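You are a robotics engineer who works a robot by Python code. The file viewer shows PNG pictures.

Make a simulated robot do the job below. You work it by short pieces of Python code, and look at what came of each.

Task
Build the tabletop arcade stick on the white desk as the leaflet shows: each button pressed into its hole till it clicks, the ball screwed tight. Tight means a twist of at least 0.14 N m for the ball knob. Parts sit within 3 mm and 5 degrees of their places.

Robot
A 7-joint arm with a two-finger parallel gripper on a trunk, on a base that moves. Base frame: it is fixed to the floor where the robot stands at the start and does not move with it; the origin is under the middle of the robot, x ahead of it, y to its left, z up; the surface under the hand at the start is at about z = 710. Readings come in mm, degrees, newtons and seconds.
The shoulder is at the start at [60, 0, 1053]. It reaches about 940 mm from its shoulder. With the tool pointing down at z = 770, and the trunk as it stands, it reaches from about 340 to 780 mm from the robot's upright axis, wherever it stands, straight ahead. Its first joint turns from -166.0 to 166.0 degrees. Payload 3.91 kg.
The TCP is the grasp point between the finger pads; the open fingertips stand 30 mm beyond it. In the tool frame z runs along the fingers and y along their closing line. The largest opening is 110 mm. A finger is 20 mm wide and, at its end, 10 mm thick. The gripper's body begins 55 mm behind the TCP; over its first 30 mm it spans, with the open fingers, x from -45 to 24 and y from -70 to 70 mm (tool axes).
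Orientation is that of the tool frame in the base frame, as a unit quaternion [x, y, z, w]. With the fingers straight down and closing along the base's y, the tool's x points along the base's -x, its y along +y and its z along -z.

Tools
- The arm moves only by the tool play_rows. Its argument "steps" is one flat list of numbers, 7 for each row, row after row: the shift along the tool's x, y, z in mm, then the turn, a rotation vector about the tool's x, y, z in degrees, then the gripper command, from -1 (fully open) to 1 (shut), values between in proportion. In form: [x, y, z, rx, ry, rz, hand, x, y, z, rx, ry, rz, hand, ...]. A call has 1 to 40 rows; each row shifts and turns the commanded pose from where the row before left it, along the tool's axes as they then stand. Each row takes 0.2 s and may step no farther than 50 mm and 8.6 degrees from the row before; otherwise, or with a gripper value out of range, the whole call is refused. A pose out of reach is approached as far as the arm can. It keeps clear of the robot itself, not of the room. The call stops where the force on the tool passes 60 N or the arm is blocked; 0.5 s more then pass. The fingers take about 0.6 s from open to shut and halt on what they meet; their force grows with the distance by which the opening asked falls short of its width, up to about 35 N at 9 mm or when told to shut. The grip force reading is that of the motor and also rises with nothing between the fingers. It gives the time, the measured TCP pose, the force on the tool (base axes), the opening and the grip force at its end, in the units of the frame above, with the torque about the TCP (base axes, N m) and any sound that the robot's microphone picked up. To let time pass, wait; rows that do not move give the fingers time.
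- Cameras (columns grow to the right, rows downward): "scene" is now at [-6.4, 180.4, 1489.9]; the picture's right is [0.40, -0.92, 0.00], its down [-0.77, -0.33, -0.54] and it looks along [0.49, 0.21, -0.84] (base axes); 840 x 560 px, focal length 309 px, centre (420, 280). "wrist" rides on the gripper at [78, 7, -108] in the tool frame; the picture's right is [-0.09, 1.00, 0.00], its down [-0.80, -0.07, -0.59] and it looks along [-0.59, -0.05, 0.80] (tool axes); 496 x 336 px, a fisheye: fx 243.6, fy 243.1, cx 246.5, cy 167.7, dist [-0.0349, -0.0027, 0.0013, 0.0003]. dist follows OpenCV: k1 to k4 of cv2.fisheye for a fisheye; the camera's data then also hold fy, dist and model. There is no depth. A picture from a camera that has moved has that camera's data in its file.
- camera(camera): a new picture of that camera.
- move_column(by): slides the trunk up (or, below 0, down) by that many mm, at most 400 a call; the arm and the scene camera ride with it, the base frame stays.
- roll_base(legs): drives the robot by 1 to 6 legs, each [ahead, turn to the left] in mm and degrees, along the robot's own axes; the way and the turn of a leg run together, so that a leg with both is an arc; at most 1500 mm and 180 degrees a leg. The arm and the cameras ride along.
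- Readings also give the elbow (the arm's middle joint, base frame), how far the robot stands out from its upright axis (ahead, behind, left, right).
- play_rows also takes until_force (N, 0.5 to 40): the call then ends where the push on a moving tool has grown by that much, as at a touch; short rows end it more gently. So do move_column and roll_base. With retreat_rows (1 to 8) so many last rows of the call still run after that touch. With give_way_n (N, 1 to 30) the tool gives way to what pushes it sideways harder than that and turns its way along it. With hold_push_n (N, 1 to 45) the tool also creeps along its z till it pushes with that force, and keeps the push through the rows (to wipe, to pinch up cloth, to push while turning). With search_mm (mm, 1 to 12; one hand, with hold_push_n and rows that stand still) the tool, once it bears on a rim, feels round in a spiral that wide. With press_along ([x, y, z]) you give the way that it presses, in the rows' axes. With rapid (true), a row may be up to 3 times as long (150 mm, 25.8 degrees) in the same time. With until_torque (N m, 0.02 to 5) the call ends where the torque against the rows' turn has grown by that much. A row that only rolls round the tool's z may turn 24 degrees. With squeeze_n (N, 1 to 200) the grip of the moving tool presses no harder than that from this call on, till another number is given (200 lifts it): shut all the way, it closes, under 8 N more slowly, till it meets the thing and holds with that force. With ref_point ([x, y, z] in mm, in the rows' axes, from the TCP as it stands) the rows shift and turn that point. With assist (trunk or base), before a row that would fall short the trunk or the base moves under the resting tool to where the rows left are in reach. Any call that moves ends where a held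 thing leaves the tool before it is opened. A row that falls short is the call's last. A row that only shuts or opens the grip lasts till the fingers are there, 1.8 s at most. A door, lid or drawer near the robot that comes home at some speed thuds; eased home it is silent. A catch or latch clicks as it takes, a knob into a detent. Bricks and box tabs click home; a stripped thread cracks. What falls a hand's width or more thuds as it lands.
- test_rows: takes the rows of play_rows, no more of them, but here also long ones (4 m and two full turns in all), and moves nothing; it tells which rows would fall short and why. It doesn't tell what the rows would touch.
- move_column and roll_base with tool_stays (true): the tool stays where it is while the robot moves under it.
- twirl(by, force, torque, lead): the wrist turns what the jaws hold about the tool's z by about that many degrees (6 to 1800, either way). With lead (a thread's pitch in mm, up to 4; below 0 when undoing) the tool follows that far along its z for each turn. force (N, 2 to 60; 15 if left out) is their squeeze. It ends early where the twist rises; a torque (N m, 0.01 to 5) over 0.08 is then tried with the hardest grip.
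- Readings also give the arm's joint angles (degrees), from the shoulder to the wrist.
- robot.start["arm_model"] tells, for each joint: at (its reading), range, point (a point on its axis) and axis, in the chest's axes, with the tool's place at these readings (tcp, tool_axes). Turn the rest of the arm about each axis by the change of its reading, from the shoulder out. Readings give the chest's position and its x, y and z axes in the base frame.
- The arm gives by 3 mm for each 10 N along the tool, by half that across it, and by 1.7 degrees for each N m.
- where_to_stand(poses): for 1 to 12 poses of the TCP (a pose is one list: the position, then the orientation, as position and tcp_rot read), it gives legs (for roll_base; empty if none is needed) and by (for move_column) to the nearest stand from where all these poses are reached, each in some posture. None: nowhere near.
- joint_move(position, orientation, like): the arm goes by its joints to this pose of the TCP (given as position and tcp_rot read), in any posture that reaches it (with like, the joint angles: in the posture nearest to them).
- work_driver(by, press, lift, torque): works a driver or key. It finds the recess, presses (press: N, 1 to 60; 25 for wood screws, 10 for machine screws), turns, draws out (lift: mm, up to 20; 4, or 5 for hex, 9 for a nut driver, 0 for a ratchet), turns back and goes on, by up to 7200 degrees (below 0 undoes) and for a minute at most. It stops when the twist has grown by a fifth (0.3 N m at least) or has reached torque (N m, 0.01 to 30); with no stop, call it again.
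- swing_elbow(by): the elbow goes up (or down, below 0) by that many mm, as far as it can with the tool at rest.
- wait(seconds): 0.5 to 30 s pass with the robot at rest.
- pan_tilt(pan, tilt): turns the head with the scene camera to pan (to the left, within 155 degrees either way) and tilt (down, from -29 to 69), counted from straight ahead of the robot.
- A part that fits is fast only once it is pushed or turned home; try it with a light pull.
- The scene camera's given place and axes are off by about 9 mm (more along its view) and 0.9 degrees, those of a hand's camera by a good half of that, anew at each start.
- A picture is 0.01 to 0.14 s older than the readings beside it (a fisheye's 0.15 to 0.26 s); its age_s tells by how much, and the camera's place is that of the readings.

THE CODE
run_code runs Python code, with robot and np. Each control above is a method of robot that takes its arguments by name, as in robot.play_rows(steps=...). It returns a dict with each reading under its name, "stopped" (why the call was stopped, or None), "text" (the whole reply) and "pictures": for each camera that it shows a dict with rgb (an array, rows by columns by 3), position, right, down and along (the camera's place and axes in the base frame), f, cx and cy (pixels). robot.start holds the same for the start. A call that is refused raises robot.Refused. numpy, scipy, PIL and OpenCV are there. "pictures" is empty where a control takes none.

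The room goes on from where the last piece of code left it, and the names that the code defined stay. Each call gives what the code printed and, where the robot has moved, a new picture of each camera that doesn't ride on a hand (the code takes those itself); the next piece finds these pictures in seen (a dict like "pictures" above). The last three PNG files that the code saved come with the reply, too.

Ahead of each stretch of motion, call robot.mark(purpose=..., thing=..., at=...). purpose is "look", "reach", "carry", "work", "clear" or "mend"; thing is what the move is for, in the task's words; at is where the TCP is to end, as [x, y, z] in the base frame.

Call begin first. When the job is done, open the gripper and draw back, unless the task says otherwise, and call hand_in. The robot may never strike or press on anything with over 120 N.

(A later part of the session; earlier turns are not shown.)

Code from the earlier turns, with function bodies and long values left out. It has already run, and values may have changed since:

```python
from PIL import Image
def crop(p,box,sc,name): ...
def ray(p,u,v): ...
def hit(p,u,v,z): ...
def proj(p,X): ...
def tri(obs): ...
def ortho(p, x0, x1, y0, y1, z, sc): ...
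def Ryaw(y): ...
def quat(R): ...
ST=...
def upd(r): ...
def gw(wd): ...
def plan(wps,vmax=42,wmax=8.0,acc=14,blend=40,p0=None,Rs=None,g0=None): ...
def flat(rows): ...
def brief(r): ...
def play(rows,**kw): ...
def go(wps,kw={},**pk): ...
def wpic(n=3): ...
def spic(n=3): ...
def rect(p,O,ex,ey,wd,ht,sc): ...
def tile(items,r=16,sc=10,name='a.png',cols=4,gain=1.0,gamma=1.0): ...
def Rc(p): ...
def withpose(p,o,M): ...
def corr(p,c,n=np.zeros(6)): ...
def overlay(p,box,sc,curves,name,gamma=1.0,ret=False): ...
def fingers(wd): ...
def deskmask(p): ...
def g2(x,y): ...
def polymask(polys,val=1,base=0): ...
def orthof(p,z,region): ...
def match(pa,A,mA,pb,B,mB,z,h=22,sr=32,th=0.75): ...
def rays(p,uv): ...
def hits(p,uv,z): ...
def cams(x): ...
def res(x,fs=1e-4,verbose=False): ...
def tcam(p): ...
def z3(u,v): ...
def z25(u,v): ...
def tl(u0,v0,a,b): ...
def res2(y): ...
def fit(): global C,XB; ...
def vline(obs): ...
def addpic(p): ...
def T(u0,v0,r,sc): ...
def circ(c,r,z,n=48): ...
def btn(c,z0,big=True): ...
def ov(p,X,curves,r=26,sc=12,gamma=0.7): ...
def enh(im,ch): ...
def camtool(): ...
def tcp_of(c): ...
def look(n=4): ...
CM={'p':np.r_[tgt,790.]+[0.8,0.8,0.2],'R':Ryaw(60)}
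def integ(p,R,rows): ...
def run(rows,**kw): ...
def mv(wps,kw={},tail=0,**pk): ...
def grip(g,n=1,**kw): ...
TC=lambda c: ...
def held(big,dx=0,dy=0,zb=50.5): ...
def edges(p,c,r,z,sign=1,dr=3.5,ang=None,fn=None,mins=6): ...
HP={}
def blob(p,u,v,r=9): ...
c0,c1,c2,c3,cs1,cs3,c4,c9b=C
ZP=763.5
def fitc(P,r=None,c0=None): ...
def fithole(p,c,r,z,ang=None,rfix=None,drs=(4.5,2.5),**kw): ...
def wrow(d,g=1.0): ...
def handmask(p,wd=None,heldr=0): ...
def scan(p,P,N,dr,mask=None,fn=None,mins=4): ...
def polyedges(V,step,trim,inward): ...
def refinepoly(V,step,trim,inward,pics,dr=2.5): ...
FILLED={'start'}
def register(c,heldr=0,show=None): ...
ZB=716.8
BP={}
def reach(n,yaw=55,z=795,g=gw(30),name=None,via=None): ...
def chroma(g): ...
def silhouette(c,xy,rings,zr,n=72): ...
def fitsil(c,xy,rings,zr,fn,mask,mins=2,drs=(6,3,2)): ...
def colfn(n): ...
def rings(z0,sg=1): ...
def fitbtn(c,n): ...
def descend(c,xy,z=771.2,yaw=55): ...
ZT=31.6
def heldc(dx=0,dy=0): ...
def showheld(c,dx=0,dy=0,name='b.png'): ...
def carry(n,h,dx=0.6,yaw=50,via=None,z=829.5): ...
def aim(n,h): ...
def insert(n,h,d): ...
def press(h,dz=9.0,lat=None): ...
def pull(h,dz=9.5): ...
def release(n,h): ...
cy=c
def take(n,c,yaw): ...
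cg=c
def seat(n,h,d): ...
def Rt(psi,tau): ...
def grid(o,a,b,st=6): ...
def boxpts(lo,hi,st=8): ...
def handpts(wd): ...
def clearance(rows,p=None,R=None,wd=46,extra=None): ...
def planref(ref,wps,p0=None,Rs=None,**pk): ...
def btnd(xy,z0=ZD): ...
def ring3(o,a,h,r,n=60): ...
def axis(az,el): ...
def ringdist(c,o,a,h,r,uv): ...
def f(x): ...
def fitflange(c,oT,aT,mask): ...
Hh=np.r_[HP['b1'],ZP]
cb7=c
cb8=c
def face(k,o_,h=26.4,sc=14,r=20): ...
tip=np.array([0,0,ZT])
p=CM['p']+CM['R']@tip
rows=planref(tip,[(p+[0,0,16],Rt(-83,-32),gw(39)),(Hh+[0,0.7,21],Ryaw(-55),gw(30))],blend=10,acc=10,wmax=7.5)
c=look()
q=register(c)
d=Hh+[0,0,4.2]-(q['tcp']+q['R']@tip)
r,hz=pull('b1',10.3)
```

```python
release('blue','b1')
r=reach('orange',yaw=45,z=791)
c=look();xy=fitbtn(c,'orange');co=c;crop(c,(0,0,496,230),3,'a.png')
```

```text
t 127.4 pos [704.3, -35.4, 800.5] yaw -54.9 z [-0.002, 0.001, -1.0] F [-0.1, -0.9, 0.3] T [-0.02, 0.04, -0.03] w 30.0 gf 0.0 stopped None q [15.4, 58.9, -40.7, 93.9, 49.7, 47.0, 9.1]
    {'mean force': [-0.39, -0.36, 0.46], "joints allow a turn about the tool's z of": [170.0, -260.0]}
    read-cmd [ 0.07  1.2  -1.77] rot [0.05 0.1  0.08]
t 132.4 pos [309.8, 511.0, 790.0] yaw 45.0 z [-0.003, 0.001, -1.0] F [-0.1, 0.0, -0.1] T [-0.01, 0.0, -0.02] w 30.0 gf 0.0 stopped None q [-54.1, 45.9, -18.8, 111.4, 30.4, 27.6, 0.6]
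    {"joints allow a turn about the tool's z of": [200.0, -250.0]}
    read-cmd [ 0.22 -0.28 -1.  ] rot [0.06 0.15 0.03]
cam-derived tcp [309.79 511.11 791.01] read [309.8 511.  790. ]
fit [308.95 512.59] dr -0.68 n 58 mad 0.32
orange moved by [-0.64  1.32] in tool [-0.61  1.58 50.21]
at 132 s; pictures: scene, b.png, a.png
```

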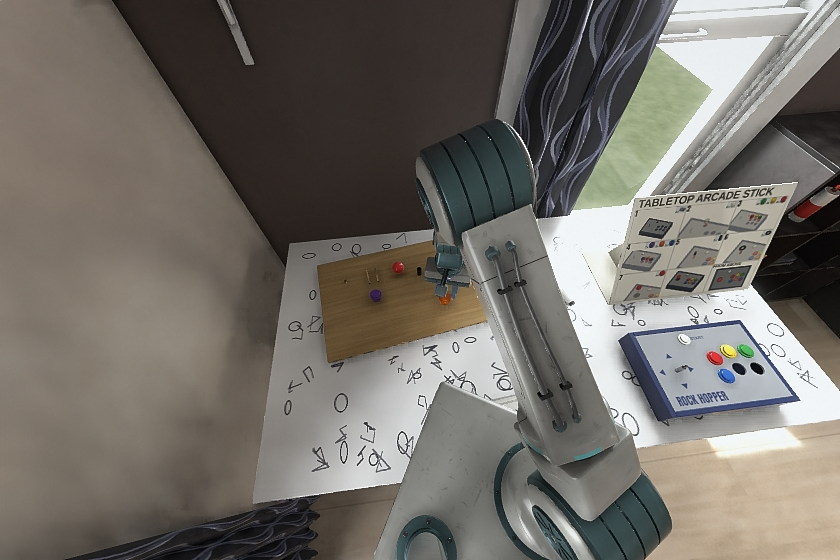

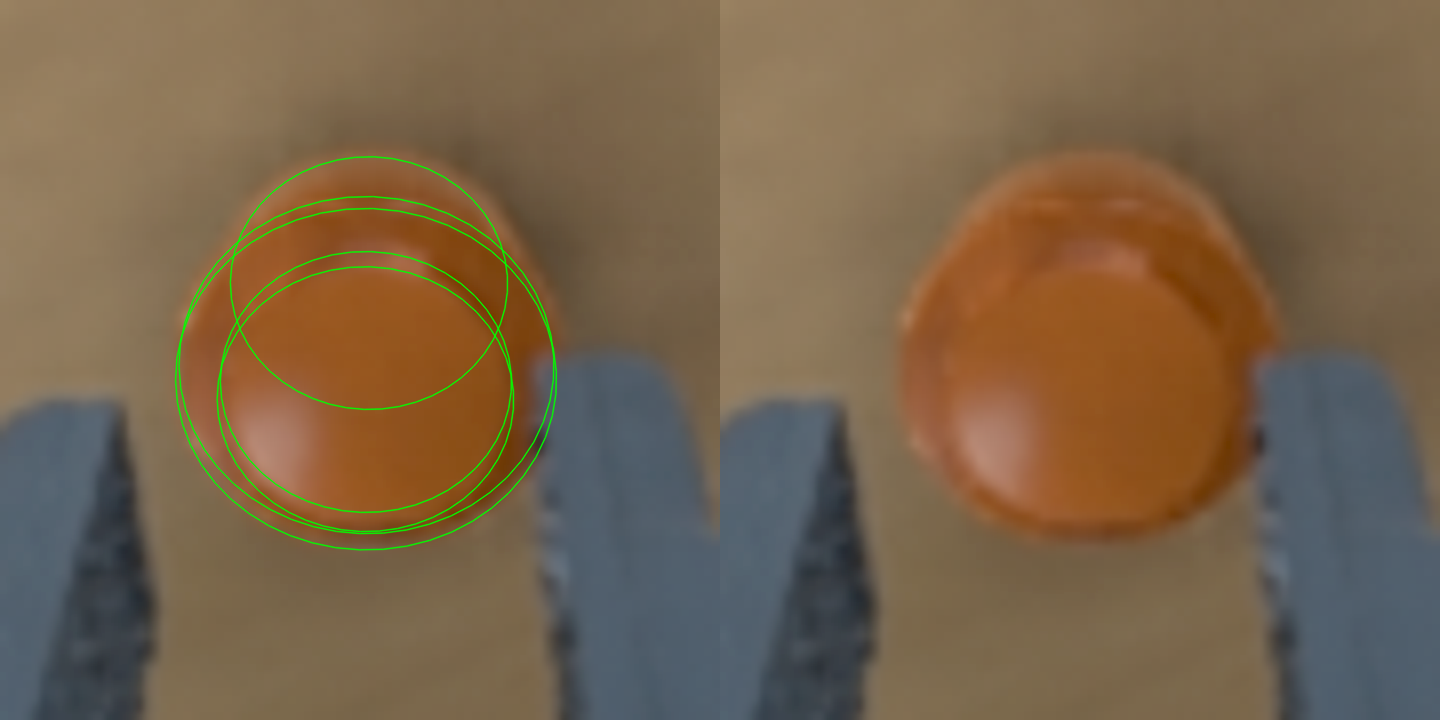

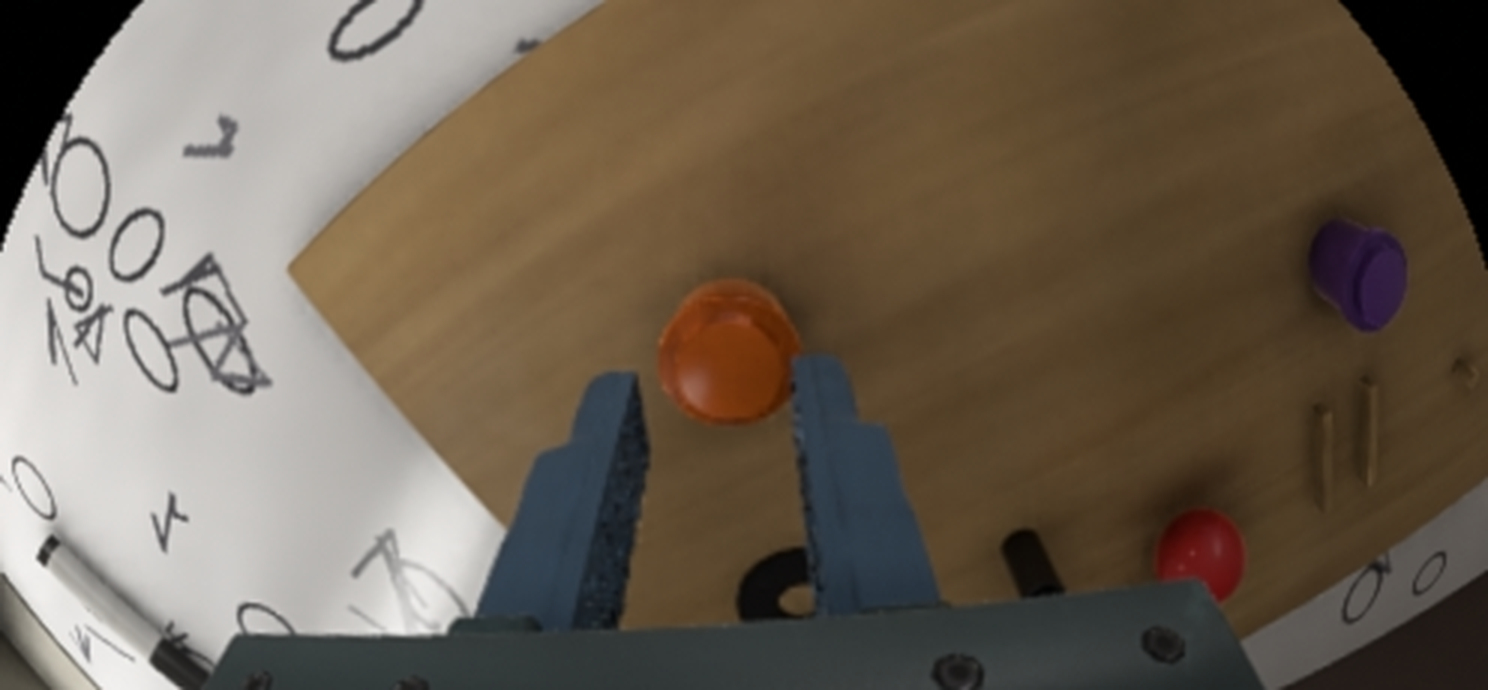

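```python
take('orange',c,45)
r=carry('orange','b2',dx=-0.5,yaw=40,z=827)
q,d=aim('orange','b2')
```

```text
t 133.9 pos [308.5, 512.8, 772.3] yaw 45.0 z [-0.003, 0.001, -1.0] F [0.1, 0.0, 0.6] T [-0.01, -0.02, 0.01] w 29.8 gf 0.0 stopped None q [-53.4, 48.2, -17.4, 110.7, 31.2, 25.8, 0.3]
    {"joints allow a turn about the tool's z of": [200.0, -250.0]}
    read-cmd [0.19 0.41 0.21] rot [0.06 0.15 0.03]
cam-derived tcp [307.35 512.45 771.81] read [308.5 512.8 772.3]
fit [309.98 512.64] dr -0.84 n 37 mad 0.18
in tool [-1.55 -1.52 31.25]
t 134.6 pos [307.3, 511.8, 774.1] yaw 45.0 z [0.0, 0.0, -1.0] F [0.2, -0.9, 3.8] T [-0.02, -0.06, -0.02] w 23.0 gf 34.7 stopped None q [-53.5, 48.1, -17.5, 110.9, 31.1, 25.7, 0.4]
    {"joints allow a turn about the tool's z of": [200.0, -250.0]}
    read-cmd [-1.01 -0.59  2.61] rot [-0.    0.    0.03]
cam-derived tcp [306.82 512.24 773.15] read [307.3 511.8 774.1]
t 140.0 pos [747.9, -45.0, 824.8] yaw 40.0 z [-0.004, -0.001, -1.0] F [-0.2, 0.1, -0.7] T [0.03, -0.02, 0.02] w 23.0 gf 34.7 stopped None q [29.3, 54.6, -21.5, 83.1, 24.0, 46.9, -66.8]
    {"joints allow a turn about the tool's z of": [260.0, -160.0]}
    read-cmd [ 0.98  1.32 -2.2 ] rot [-0.08  0.22 -0.01]
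cam-derived tcp [747.11 -45.76 825.21] read [747.9 -45.  824.8]
register [-0.8  -0.35  1.49 -0.   -0.07 -0.06] n 160 mad 0.18 tcp [746.71 -45.72 826.49]
foot (array([-1.7 , -0.07]), 0.1) 25 hole in tool [-0.46 -0.56 62.99]
to go [-0.64 -1.19 -7.39]
at 140 s; pictures: scene, a.png, b.png
```

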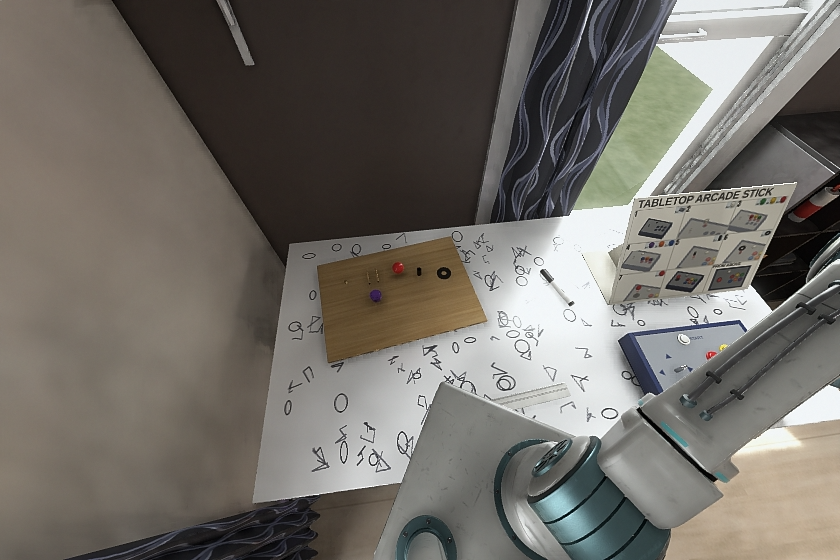

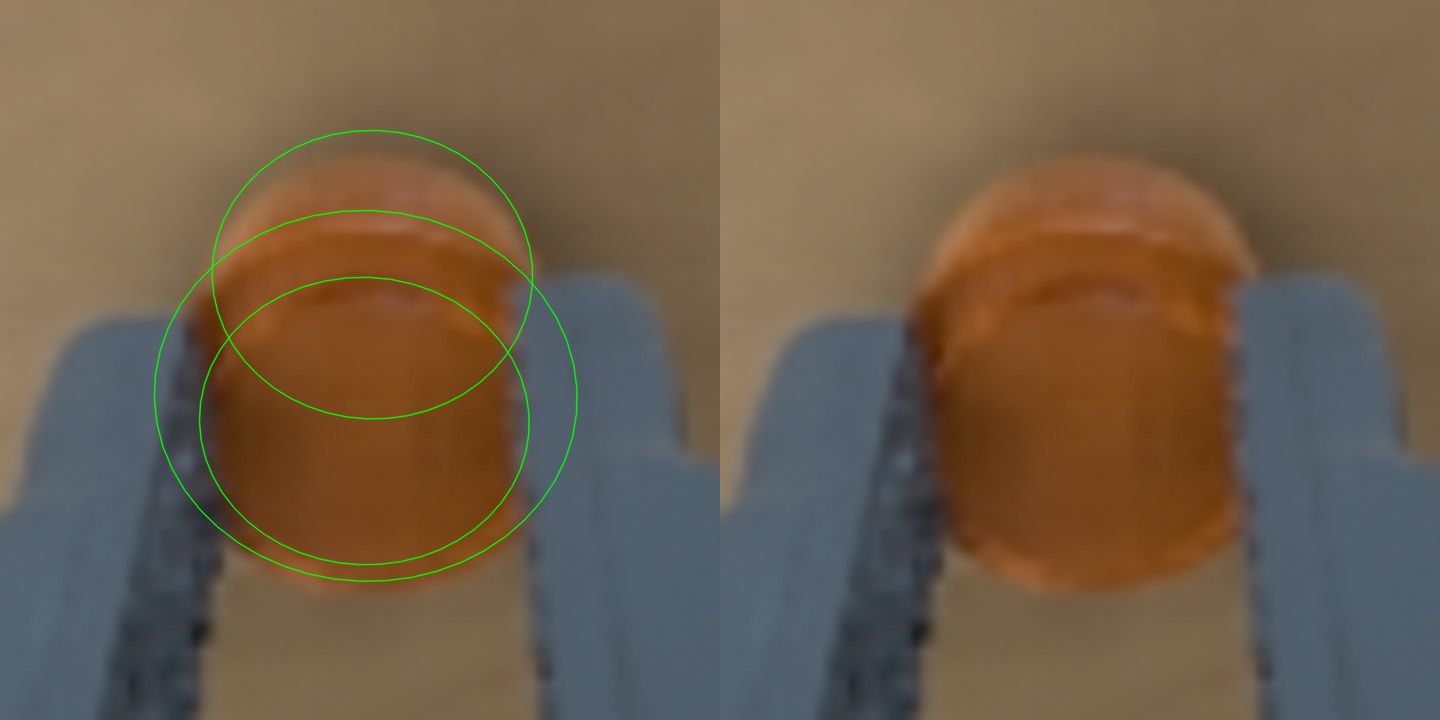

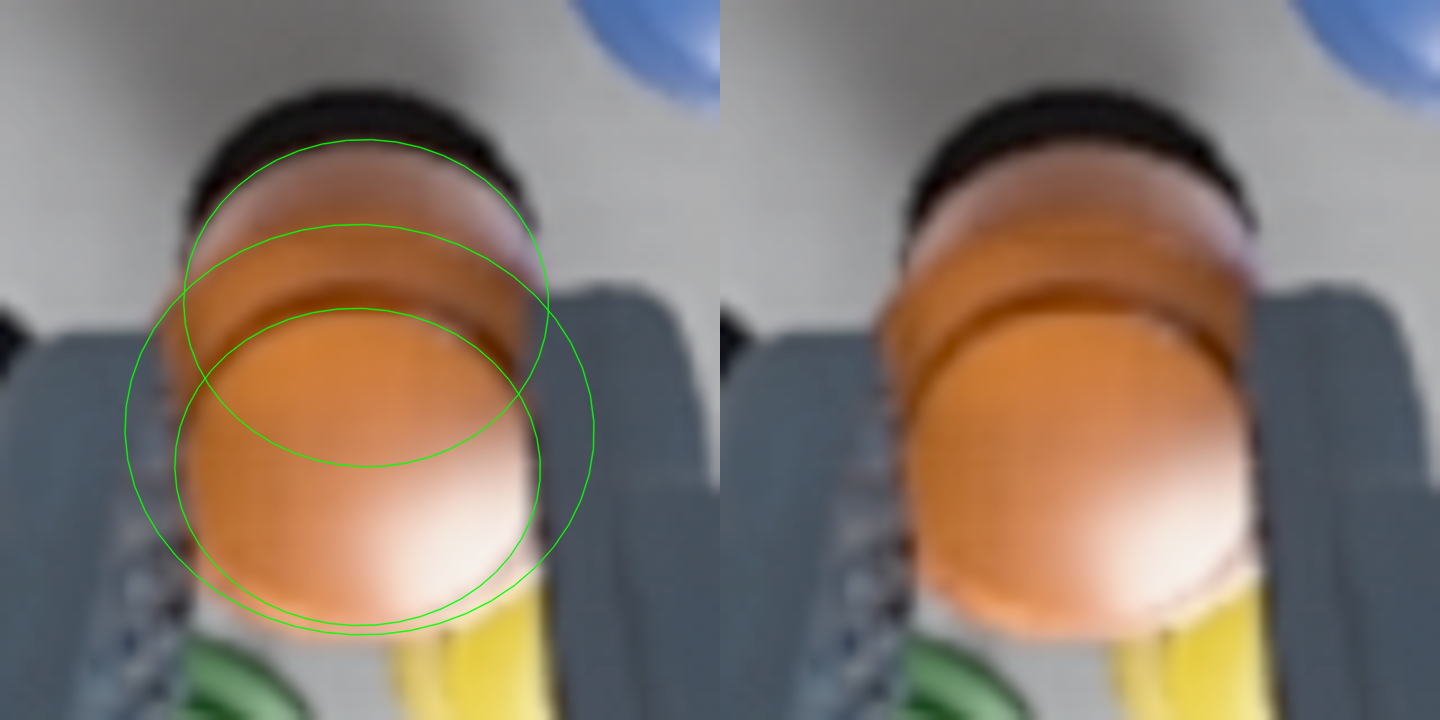

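```python
def seat(n,h,d):
    r0,q=insert(n,h,d)
    if q['tcp'][2]>803.5: raise RuntimeError('not in the hole')
    r=press(h,dz=8.0)
    if 'snap' not in str(r.get('heard'))+str(r0.get('heard')): raise RuntimeError('no snap')
    r,hz=pull(h,float(np.clip(0.42*(r['ft_force'][2]+5),6,10)))
    if hz[2]>36: raise RuntimeError('came up')
seat('orange','b2',d)
release('orange','b2')
BP['purple']=fitsil(cg,BP['purple'],rings(ZB),ZB+22,colfn('purple'),None);print(BP['purple'])
r=reach('purple',yaw=65,z=791)
c=look();xy=fitbtn(c,'purple');cp=c;crop(c,(0,0,496,230),3,'a.png')
```

```text
t 142.0 pos [746.6, -46.4, 799.7] yaw 40.0 z [-0.003, -0.003, -1.0] F [-0.5, 0.7, 2.1] T [-0.06, 0.03, 0.01] w 23.0 gf 35.1 stopped None q [30.1, 57.1, -20.5, 82.9, 24.5, 44.6, -67.2]
    {"joints allow a turn about the tool's z of": [260.0, -160.0]}
    read-cmd [ 0.33  1.11 -0.91] rot [-0.19  0.18 -0.01]
cam-derived tcp [747.64 -46.89 799.69] read [746.6 -46.4 799.7]
register [-1.63 -1.28  1.1   0.   -0.02 -0.5 ] n 137 mad 0.21 tcp [745.49 -47.92 800.79]
hole in tool [-2.76  0.37 37.28]
t 143.0 pos [746.7, -46.7, 799.0] yaw 40.0 z [-0.002, -0.001, -1.0] F [-2.2, -0.3, 18.2] T [0.03, 0.05, 0.0] w 23.0 gf 35.1 stopped None q [30.3, 57.4, -20.3, 82.6, 24.5, 44.5, -67.2]
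    {"joints allow a turn about the tool's z of": [260.0, -160.0], 'heard': 'snap'}
    read-cmd [0.5  0.71 6.39] rot [-0.04  0.11 -0.01]
cam-derived tcp [746.38 -47.22 799.25] read [746.7 -46.7 799. ]
register [-0.96 -1.54 -0.02 -0.06 -0.04 -0.45] n 135 mad 0.2 tcp [745.58 -48.5  799.11]
hole in tool [-3.01  0.87 35.6 ] HEARD snap
t 143.9 pos [746.7, -46.6, 799.0] yaw 40.0 z [-0.003, -0.003, -1.0] F [3.2, -1.0, -4.1] T [-0.03, -0.05, 0.0] w 23.0 gf 34.5 stopped None q [30.2, 57.0, -20.3, 83.1, 24.3, 44.3, -67.2]
    {"joints allow a turn about the tool's z of": [260.0, -160.0]}
    read-cmd [ 0.5   0.81 -3.36] rot [-0.19  0.18 -0.01]
cam-derived tcp [746.43 -47.16 799.2 ] read [746.7 -46.6 799. ]
register [-0.95 -1.49  0.03 -0.03 -0.05 -0.46] n 135 mad 0.18 tcp [745.62 -48.38 799.13]
pull [3.2, -1.0, -4.1] hole in tool [-2.97  0.81 35.62]
t 144.9 pos [746.0, -45.9, 799.4] yaw 40.1 z [-0.001, -0.003, -1.0] F [1.0, 0.2, -0.2] T [0.01, -0.02, -0.01] w 30.0 gf 0.0 stopped None q [30.2, 57.0, -20.3, 83.1, 24.3, 44.4, -67.1]
    {'mean force': [0.16, -0.26, -1.0], "joints allow a turn about the tool's z of": [260.0, -160.0]}
    read-cmd [-0.2   1.51 -2.96] rot [-0.15  0.07  0.13]
fit [154.84 631.53] dr -0.71 n 72 mad 0.39
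[154.84 631.53]
t 151.1 pos [156.3, 631.1, 791.5] yaw 64.9 z [-0.003, -0.007, -1.0] F [-0.4, 0.2, 0.9] T [0.0, 0.0, 0.0] w 30.0 gf 0.1 stopped None q [-70.1, 54.6, -17.8, 89.6, 23.1, 39.9, 8.9]
    {"joints allow a turn about the tool's z of": [190.0, -240.0]}
    read-cmd [ 1.46 -0.43  0.5 ] rot [-0.38  0.17 -0.07]
cam-derived tcp [156.54 630.35 791.49] read [156.3 631.1 791.5]
fit [155.55 631.16] dr -0.42 n 57 mad 0.21
purple moved by [ 0.71 -0.36] in tool [-0.42  0.97 51.19]
at 151 s; pictures: scene, b.png, a.png
```

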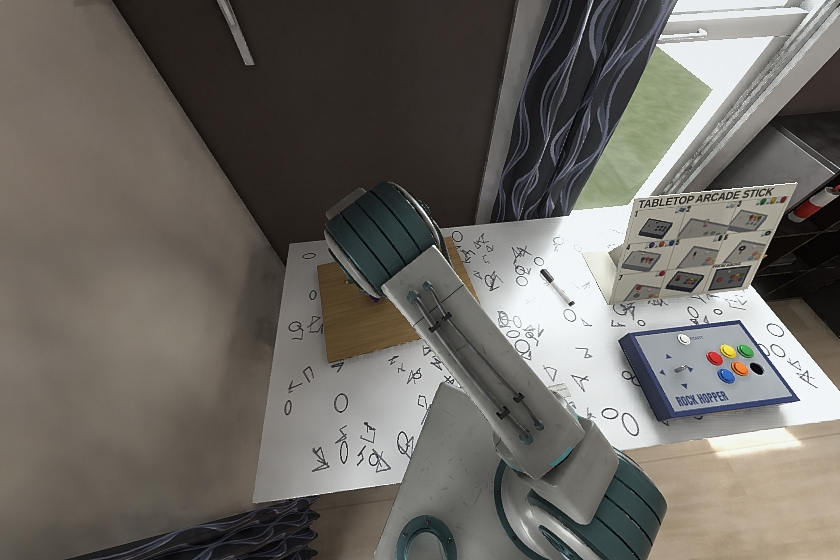

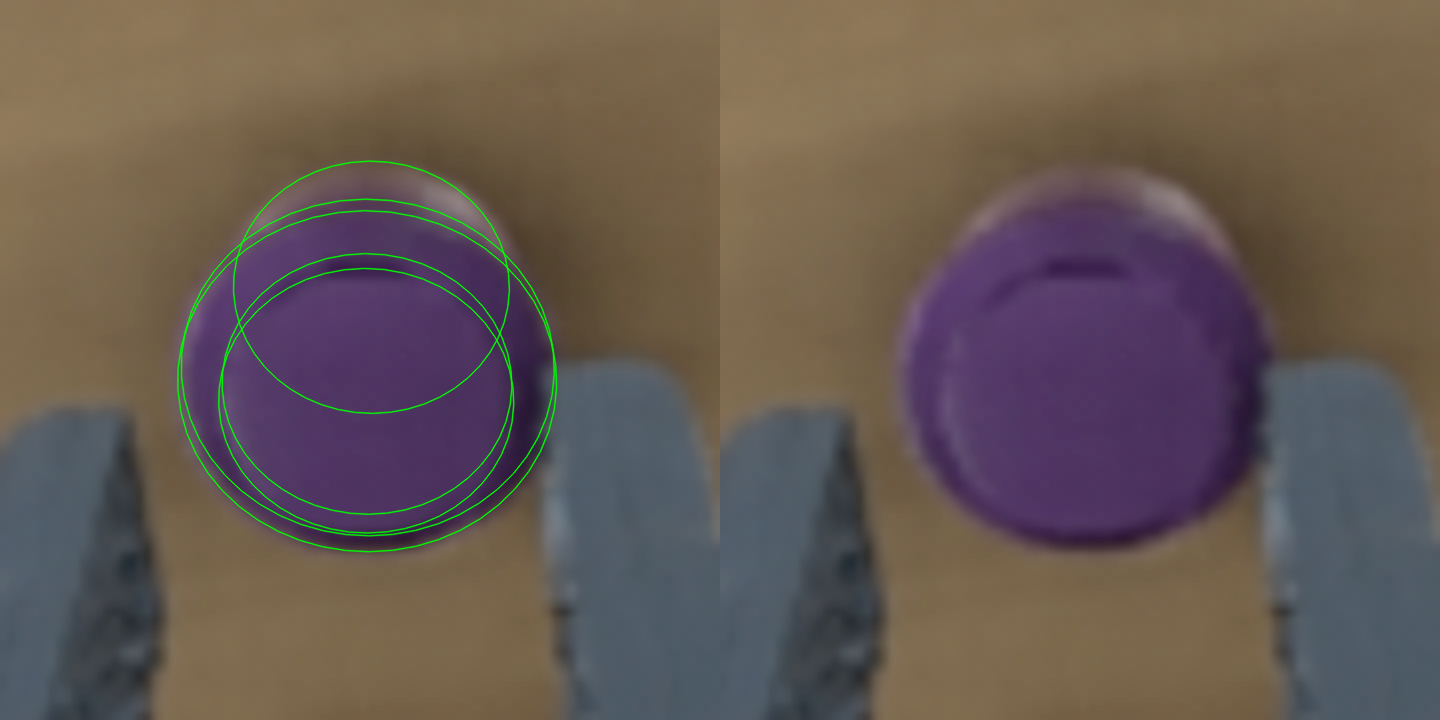

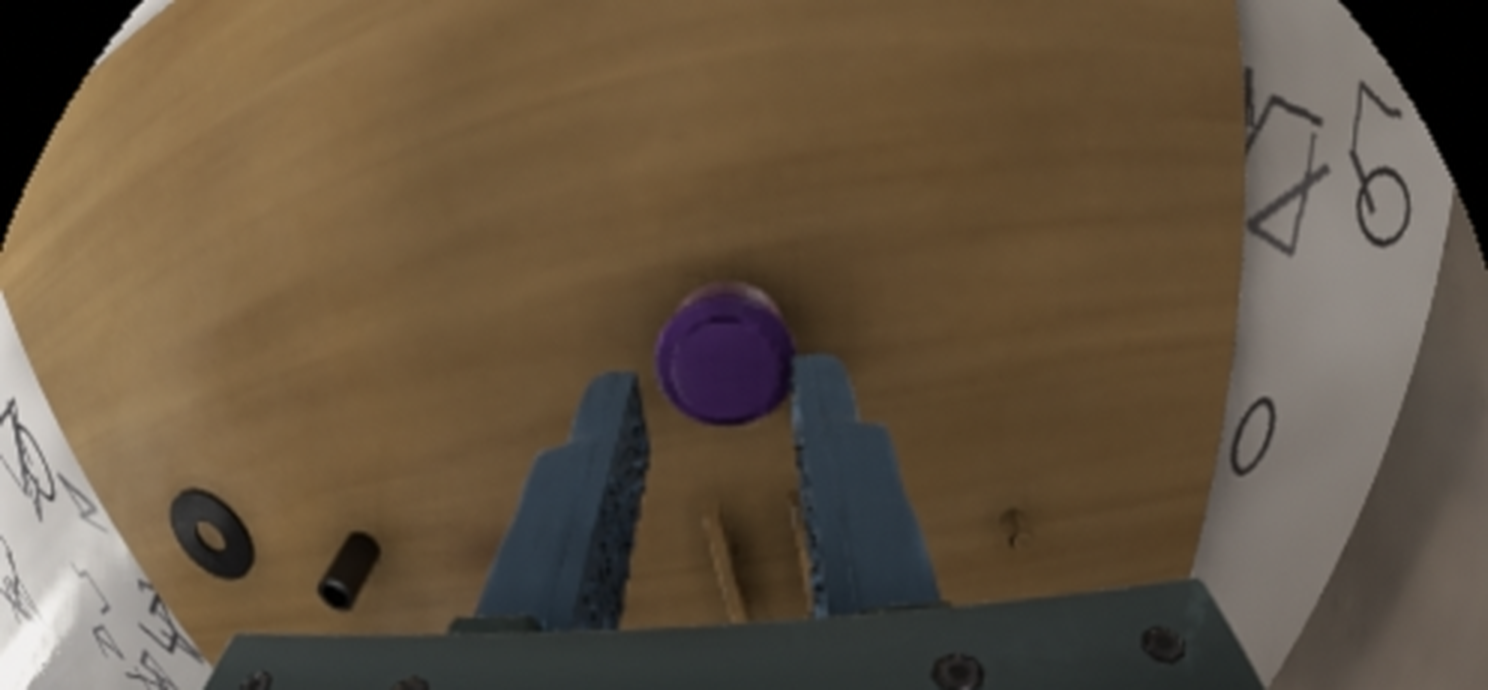

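```python
BP['purple']=BP['purple']-(c['R']@[1.0,0,0])[:2]
take('purple',c,65)
r=carry('purple','b3',dx=-0.5,yaw=45,z=827)
q,d=aim('purple','b3')
a0=np.degrees(np.arctan2(*(q['position'][:2]-HP['b3'])[::-1]))
hh=fithole(q,HP['b3'],14.5,ZP,ang=a0+np.arange(-60,61,4),rfix=14.5,drs=(2,1.5));print('direct',hh,hh[0]-HP['b3'])
```

```text
t 152.5 pos [154.9, 633.9, 773.0] yaw 64.9 z [-0.001, -0.006, -1.0] F [0.2, -1.5, 2.5] T [-0.03, -0.04, 0.0] w 30.0 gf 0.1 stopped None q [-69.7, 56.7, -17.0, 88.7, 23.5, 38.4, 8.8]
    {"joints allow a turn about the tool's z of": [190.0, -240.0]}
    read-cmd [0.75 1.57 1.89] rot [-0.32  0.07 -0.07]
cam-derived tcp [154.68 632.95 771.3 ] read [154.9 633.9 773. ]
fit [154.83 632.6 ] dr -0.53 n 39 mad 0.21
in tool [ 0.55 -0.38 31.35]
t 153.3 pos [154.6, 634.3, 773.3] yaw 64.9 z [-0.002, -0.004, -1.0] F [0.3, -1.6, 3.2] T [-0.02, 0.03, 0.01] w 22.9 gf 35.1 stopped None q [-69.7, 56.7, -17.0, 88.7, 23.5, 38.4, 8.8]
    {'mean force': [0.22, -0.63, 3.23], "joints allow a turn about the tool's z of": [190.0, -240.0]}
    read-cmd [0.45 1.97 2.19] rot [-0.22  0.13 -0.07]
cam-derived tcp [154.4  633.34 771.53] read [154.6 634.3 773.3]
t 159.6 pos [782.1, -68.4, 826.1] yaw 45.2 z [-0.002, -0.001, -1.0] F [0.3, -0.2, 0.9] T [-0.02, -0.02, 0.01] w 22.9 gf 34.6 stopped None q [33.1, 59.4, -20.4, 71.8, 22.0, 52.7, -70.4]
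    {"joints allow a turn about the tool's z of": [260.0, -140.0]}
    read-cmd [-0.05  1.15 -0.9 ] rot [-0.04  0.11  0.18]
cam-derived tcp [783.71 -69.14 825.94] read [782.1 -68.4 826.1]
register [-0.23 -0.07  2.76  0.04 -0.06 -0.03] n 137 mad 0.15 tcp [782.67 -68.84 828.78]
foot (array([-0.76, -0.57]), 0.12) 25 hole in tool [ 0.3  -0.21 65.28]
to go [-1.02 -0.49 -9.68]
direct (array([782.39, -69.62]), 0.09, 31) [-0.11 -0.42]
at 160 s; pictures: scene, a.png, b.png
```

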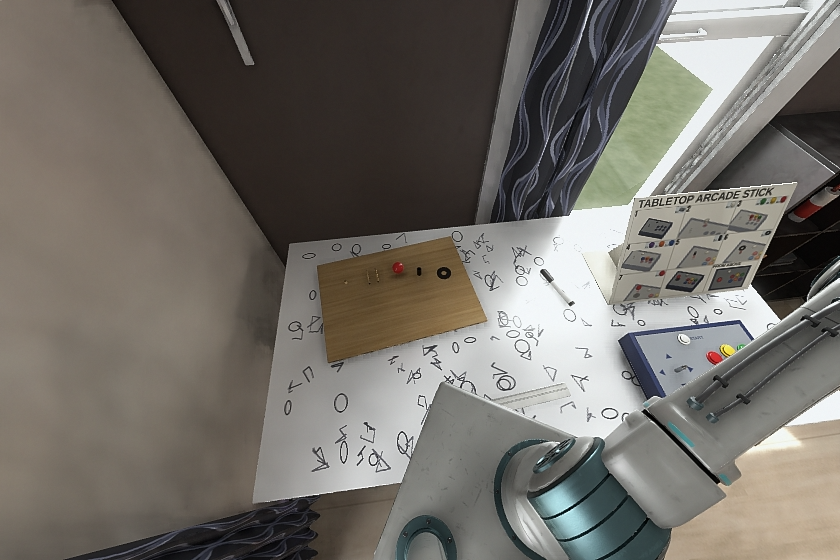

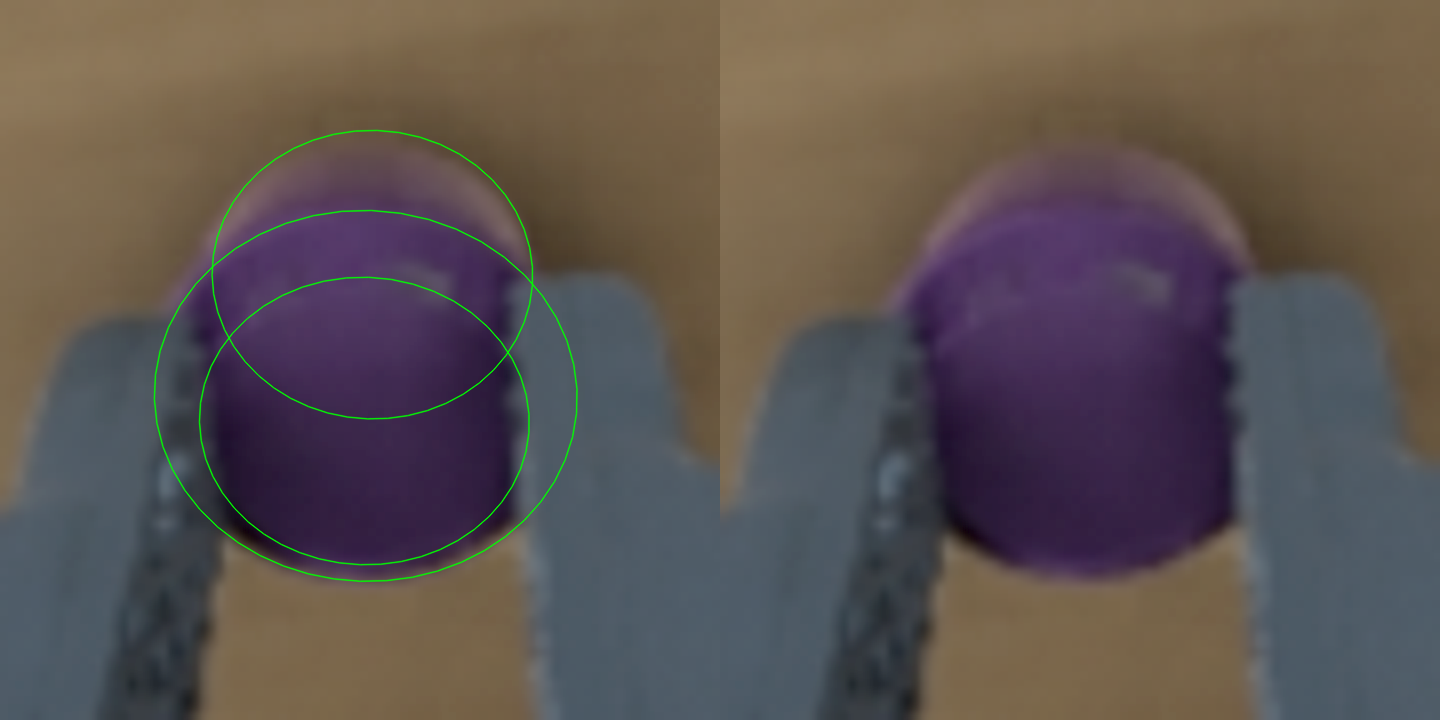

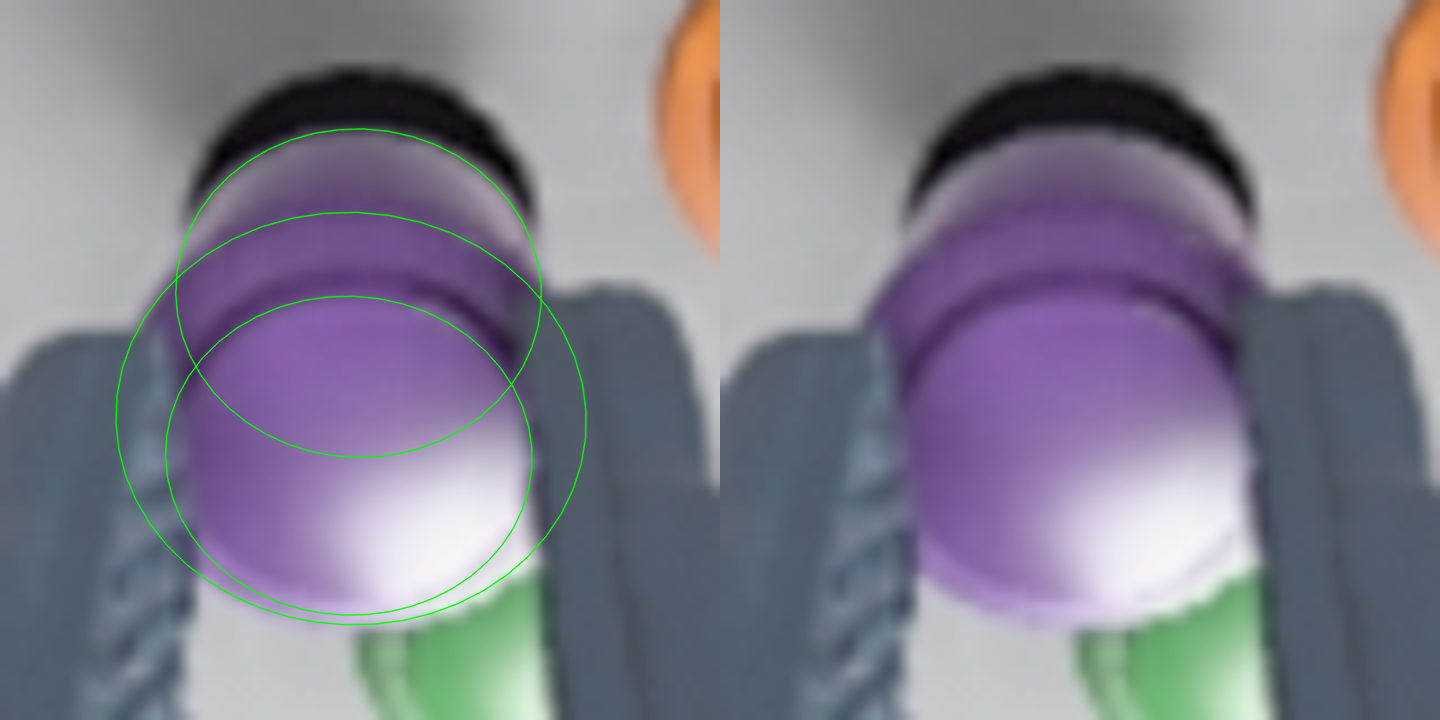

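```python
d=d+[0.1,-0.3,0.8]
seat('purple','b3',d)
SL=np.array([304.5,630.3]);SH=np.array([623.2,32.6])
def cyl(xy,prof): return [circ(xy,r_,z_) for r_,z_ in prof]
slp=[(6.2,ZB),(6.2,ZB+28)]
Image.fromarray(np.vstack([np.hstack([ov(k,[*SL,ZB+14],cv,r=22,sc=8) for k in (c2,cy,co,cp)]) for cv in (cyl(SL,slp),[])])).save('a.png')
F0=set(FILLED);FILLED.clear();FILLED.update({'start','t1','t2','t3'});q7=register(cb7,18);q8=register(cb8,18);FILLED.update(F0)
shp=[(4.5,ZP),(4.5,ZP+28),(3,ZP+28),(3,ZP+36)]
cend=look()
Image.fromarray(np.vstack([np.hstack([ov(k,[*SH,ZP+16],cv,r=22,sc=8) for k in (c2,q7,q8,cend)]) for cv in (cyl(SH,shp),[])])).save('b.png')
```

```text
t 161.8 pos [782.1, -67.4, 799.1] yaw 45.2 z [0.0, 0.0, -1.0] F [3.3, 0.4, 1.2] T [0.07, 0.0, -0.05] w 22.9 gf 35.0 stopped None q [33.7, 61.8, -19.4, 71.5, 22.4, 50.3, -70.7]
    {"joints allow a turn about the tool's z of": [260.0, -140.0], 'heard': 'snap'}
    read-cmd [ 0.87  2.94 -0.02] rot [-0.    0.    0.18]
cam-derived tcp [783.01 -68.33 798.5 ] read [782.1 -67.4 799.1]
register [-1.22 -3.19  0.46 -0.03 -0.02 -0.45] n 106 mad 0.18 tcp [781.34 -71.06 799.26]
hole in tool [-2.16  0.49 35.76]
t 163.0 pos [782.2, -67.6, 799.0] yaw 45.3 z [0.004, -0.0, -1.0] F [-0.2, 1.5, 17.2] T [0.14, 0.14, -0.04] w 22.9 gf 35.4 stopped None q [33.9, 62.1, -19.3, 71.2, 22.4, 50.2, -70.7]
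    {"joints allow a turn about the tool's z of": [260.0, -140.0]}
    read-cmd [0.48 2.68 7.88] rot [-0.02 -0.26  0.28]
cam-derived tcp [782.81 -70.08 799.91] read [782.2 -67.6 799. ]
register [-0.95 -2.33 -0.27  0.02 -0.01 -0.48] n 107 mad 0.16 tcp [781.55 -71.17 799.18]
hole in tool [-1.95  0.82 35.69] HEARD None
t 163.9 pos [782.3, -67.5, 799.0] yaw 45.2 z [-0.002, -0.001, -1.0] F [0.2, 0.9, -1.6] T [0.02, -0.04, -0.01] w 22.9 gf 35.0 stopped None q [33.7, 61.9, -19.3, 71.4, 22.2, 50.4, -70.5]
    {"joints allow a turn about the tool's z of": [260.0, -140.0]}
    read-cmd [ 0.58  2.78 -1.45] rot [-0.04  0.11  0.18]
cam-derived tcp [784.04 -69.78 798.65] read [782.3 -67.5 799. ]
register [-1.32 -2.63  0.06  0.   -0.02 -0.48] n 106 mad 0.16 tcp [781.85 -71.27 798.89]
pull [0.2, 0.9, -1.6] hole in tool [-1.95  0.98 35.39]
register [ 0.54 -1.22  1.1  -0.02  0.06  0.1 ] n 172 mad 0.2 tcp [705.15 -50.84 815.38]
register [ 0.35 -1.46  0.08 -0.02  0.01  0.1 ] n 170 mad 0.2 tcp [707.01 -49.07 808.8 ]
cam-derived tcp [784.04 -69.78 798.65] read [783.17 -68.64 798.83]
at 164 s; pictures: scene, a.png, b.png
```

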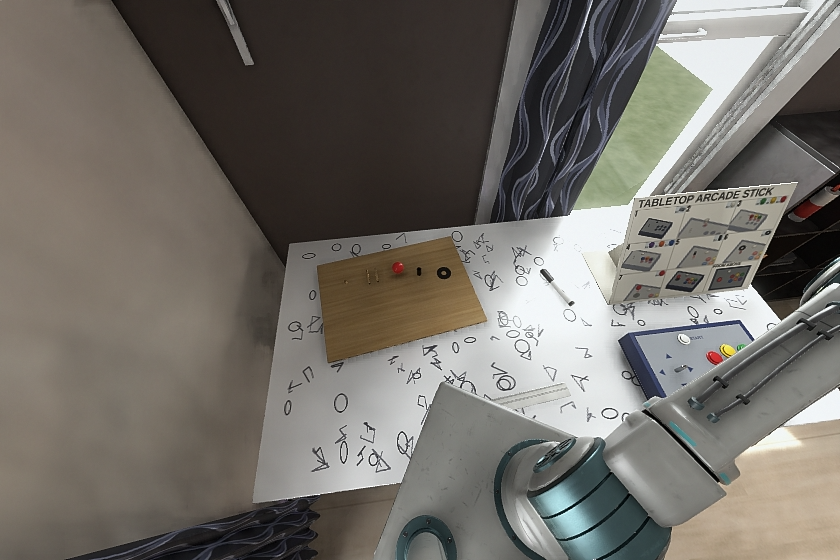

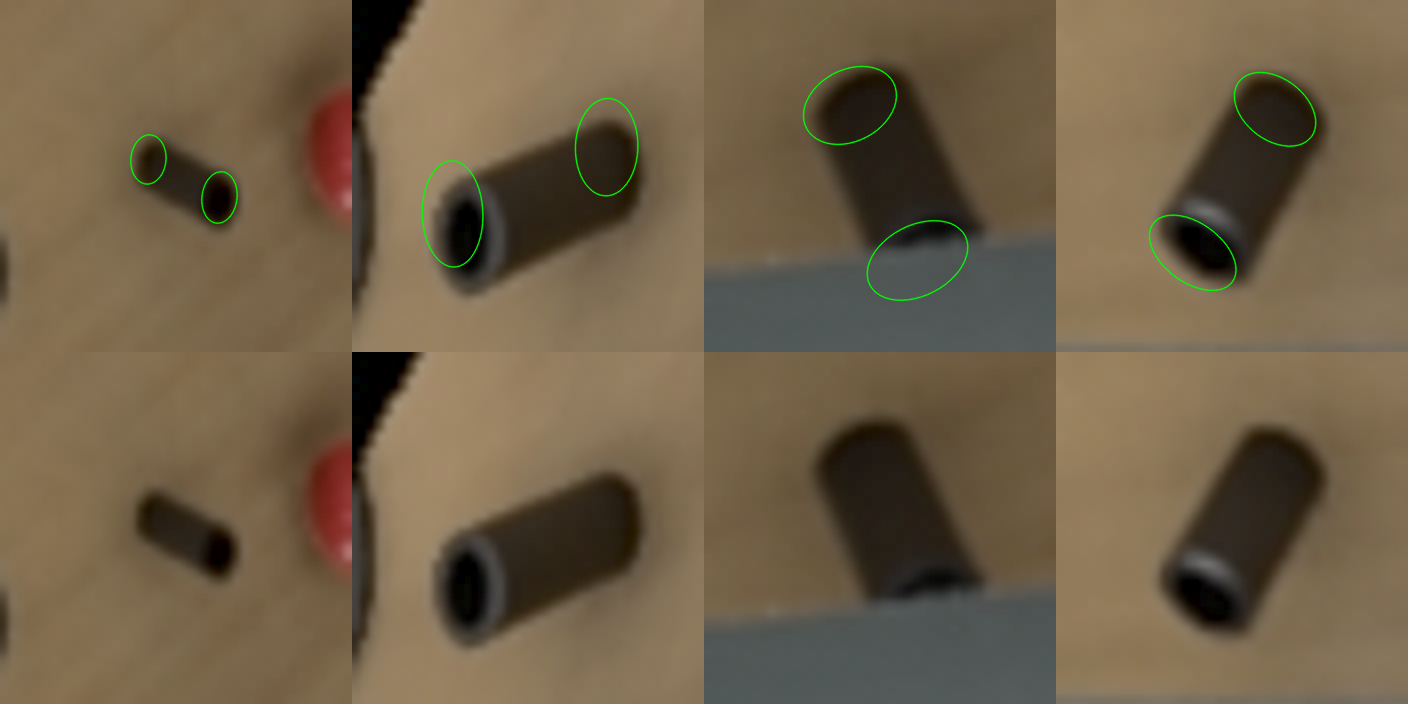

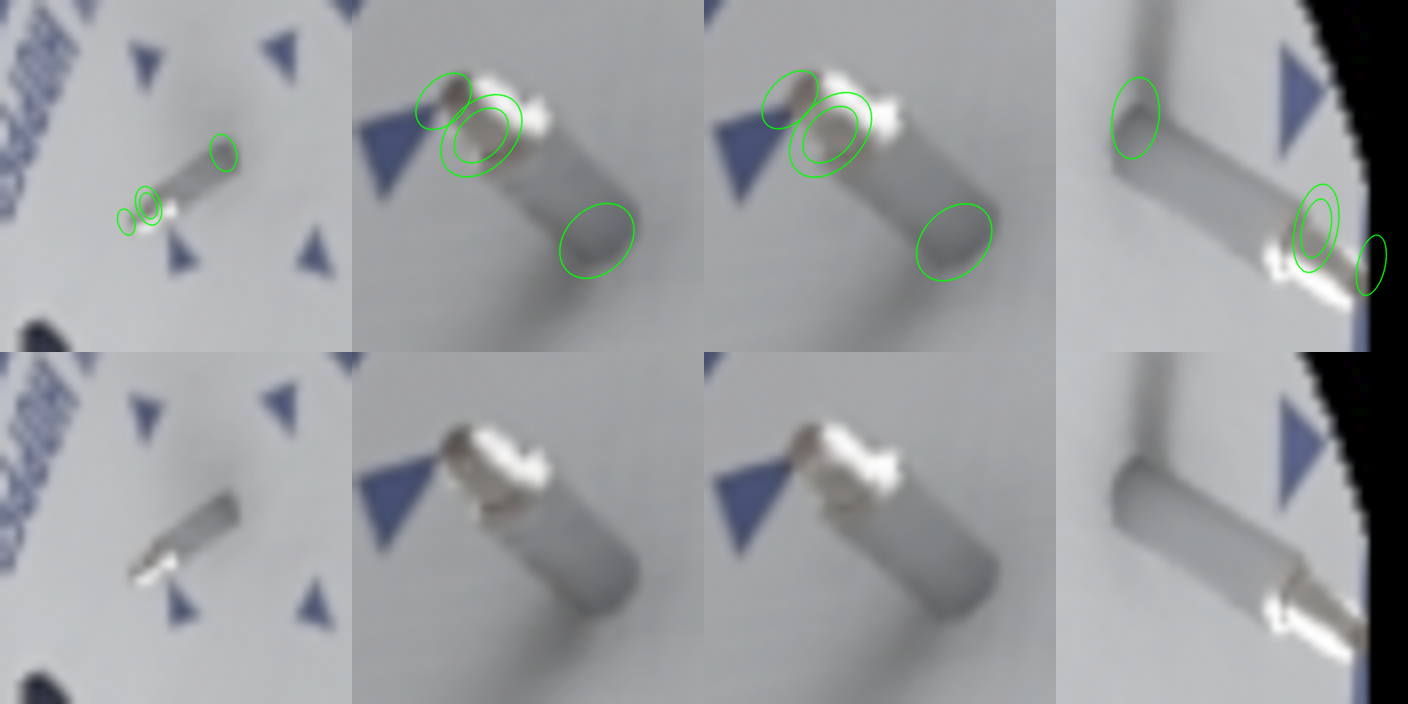

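```python
release('purple','b3')
BP['sleeve']=np.array([304.0,631.0])
def reach2(n,yaw,z,g,name,zend):
    robot.mark(purpose='reach',thing=name,at=[*map(float,BP[n]),zend])
    p=CM['p'].copy()
    wps=[([p[0],p[1],max(868,p[2]+50)],None,ST['g']),([*BP[n],z+52],Ryaw(yaw),g),([*BP[n],z],None,None)]
    return mv(wps,blend=[30,40],acc=11,tail=1)
r=reach2('sleeve',60,788,gw(30),'shaft sleeve',758.5)
c=look();csl=c
dark=lambda g:g[...,0]
xy=fitsil(c,BP['sleeve'],[(6.5,ZB+h) for h in np.linspace(0,25.5,12)],ZB+15,dark,handmask(c),drs=(4,2,1.5));BP['sleeve']=xy
print(c['R'].T@(np.r_[xy,ZB]-c['tcp']))
Image.fromarray(np.hstack([ov(c,[*xy,ZB+14],cv,r=30,sc=12) for cv in (cyl(xy,[(6.5,ZB),(6.5,ZB+25.5),(4.8,ZB+25.5)]),[])])).save('b.png');crop(c,(0,0,496,230),3,'a.png')
```

```text
t 164.5 pos [783.0, -68.6, 800.0] yaw 45.2 z [-0.002, -0.001, -1.0] F [0.7, -0.7, -0.7] T [0.04, -0.04, 0.0] w 30.0 gf 0.1 stopped None q [33.7, 61.8, -19.4, 71.3, 22.2, 50.5, -70.5]
    {'mean force': [0.17, 0.38, -1.28], "joints allow a turn about the tool's z of": [260.0, -140.0]}
    read-cmd [ 1.28  1.68 -0.45] rot [-0.04  0.11  0.18]
t 170.3 pos [303.3, 632.2, 788.7] yaw 60.2 z [-0.003, -0.002, -1.0] F [-0.2, -0.2, -0.2] T [-0.01, 0.02, -0.02] w 30.0 gf 0.0 stopped None q [-55.5, 56.9, -18.7, 85.1, 24.0, 42.1, -1.1]
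    {"joints allow a turn about the tool's z of": [200.0, -230.0]}
    read-cmd [-0.7  1.2  0.7] rot [-0.11  0.2   0.16]
cam-derived tcp [302.66 632.12 786.98] read [303.3 632.2 788.7]
fit [303.61 631.66] dr 0.19 n 72 mad 0.21
[-0.23 -1.   71.04]
at 170 s; pictures: scene, b.png, a.png
```

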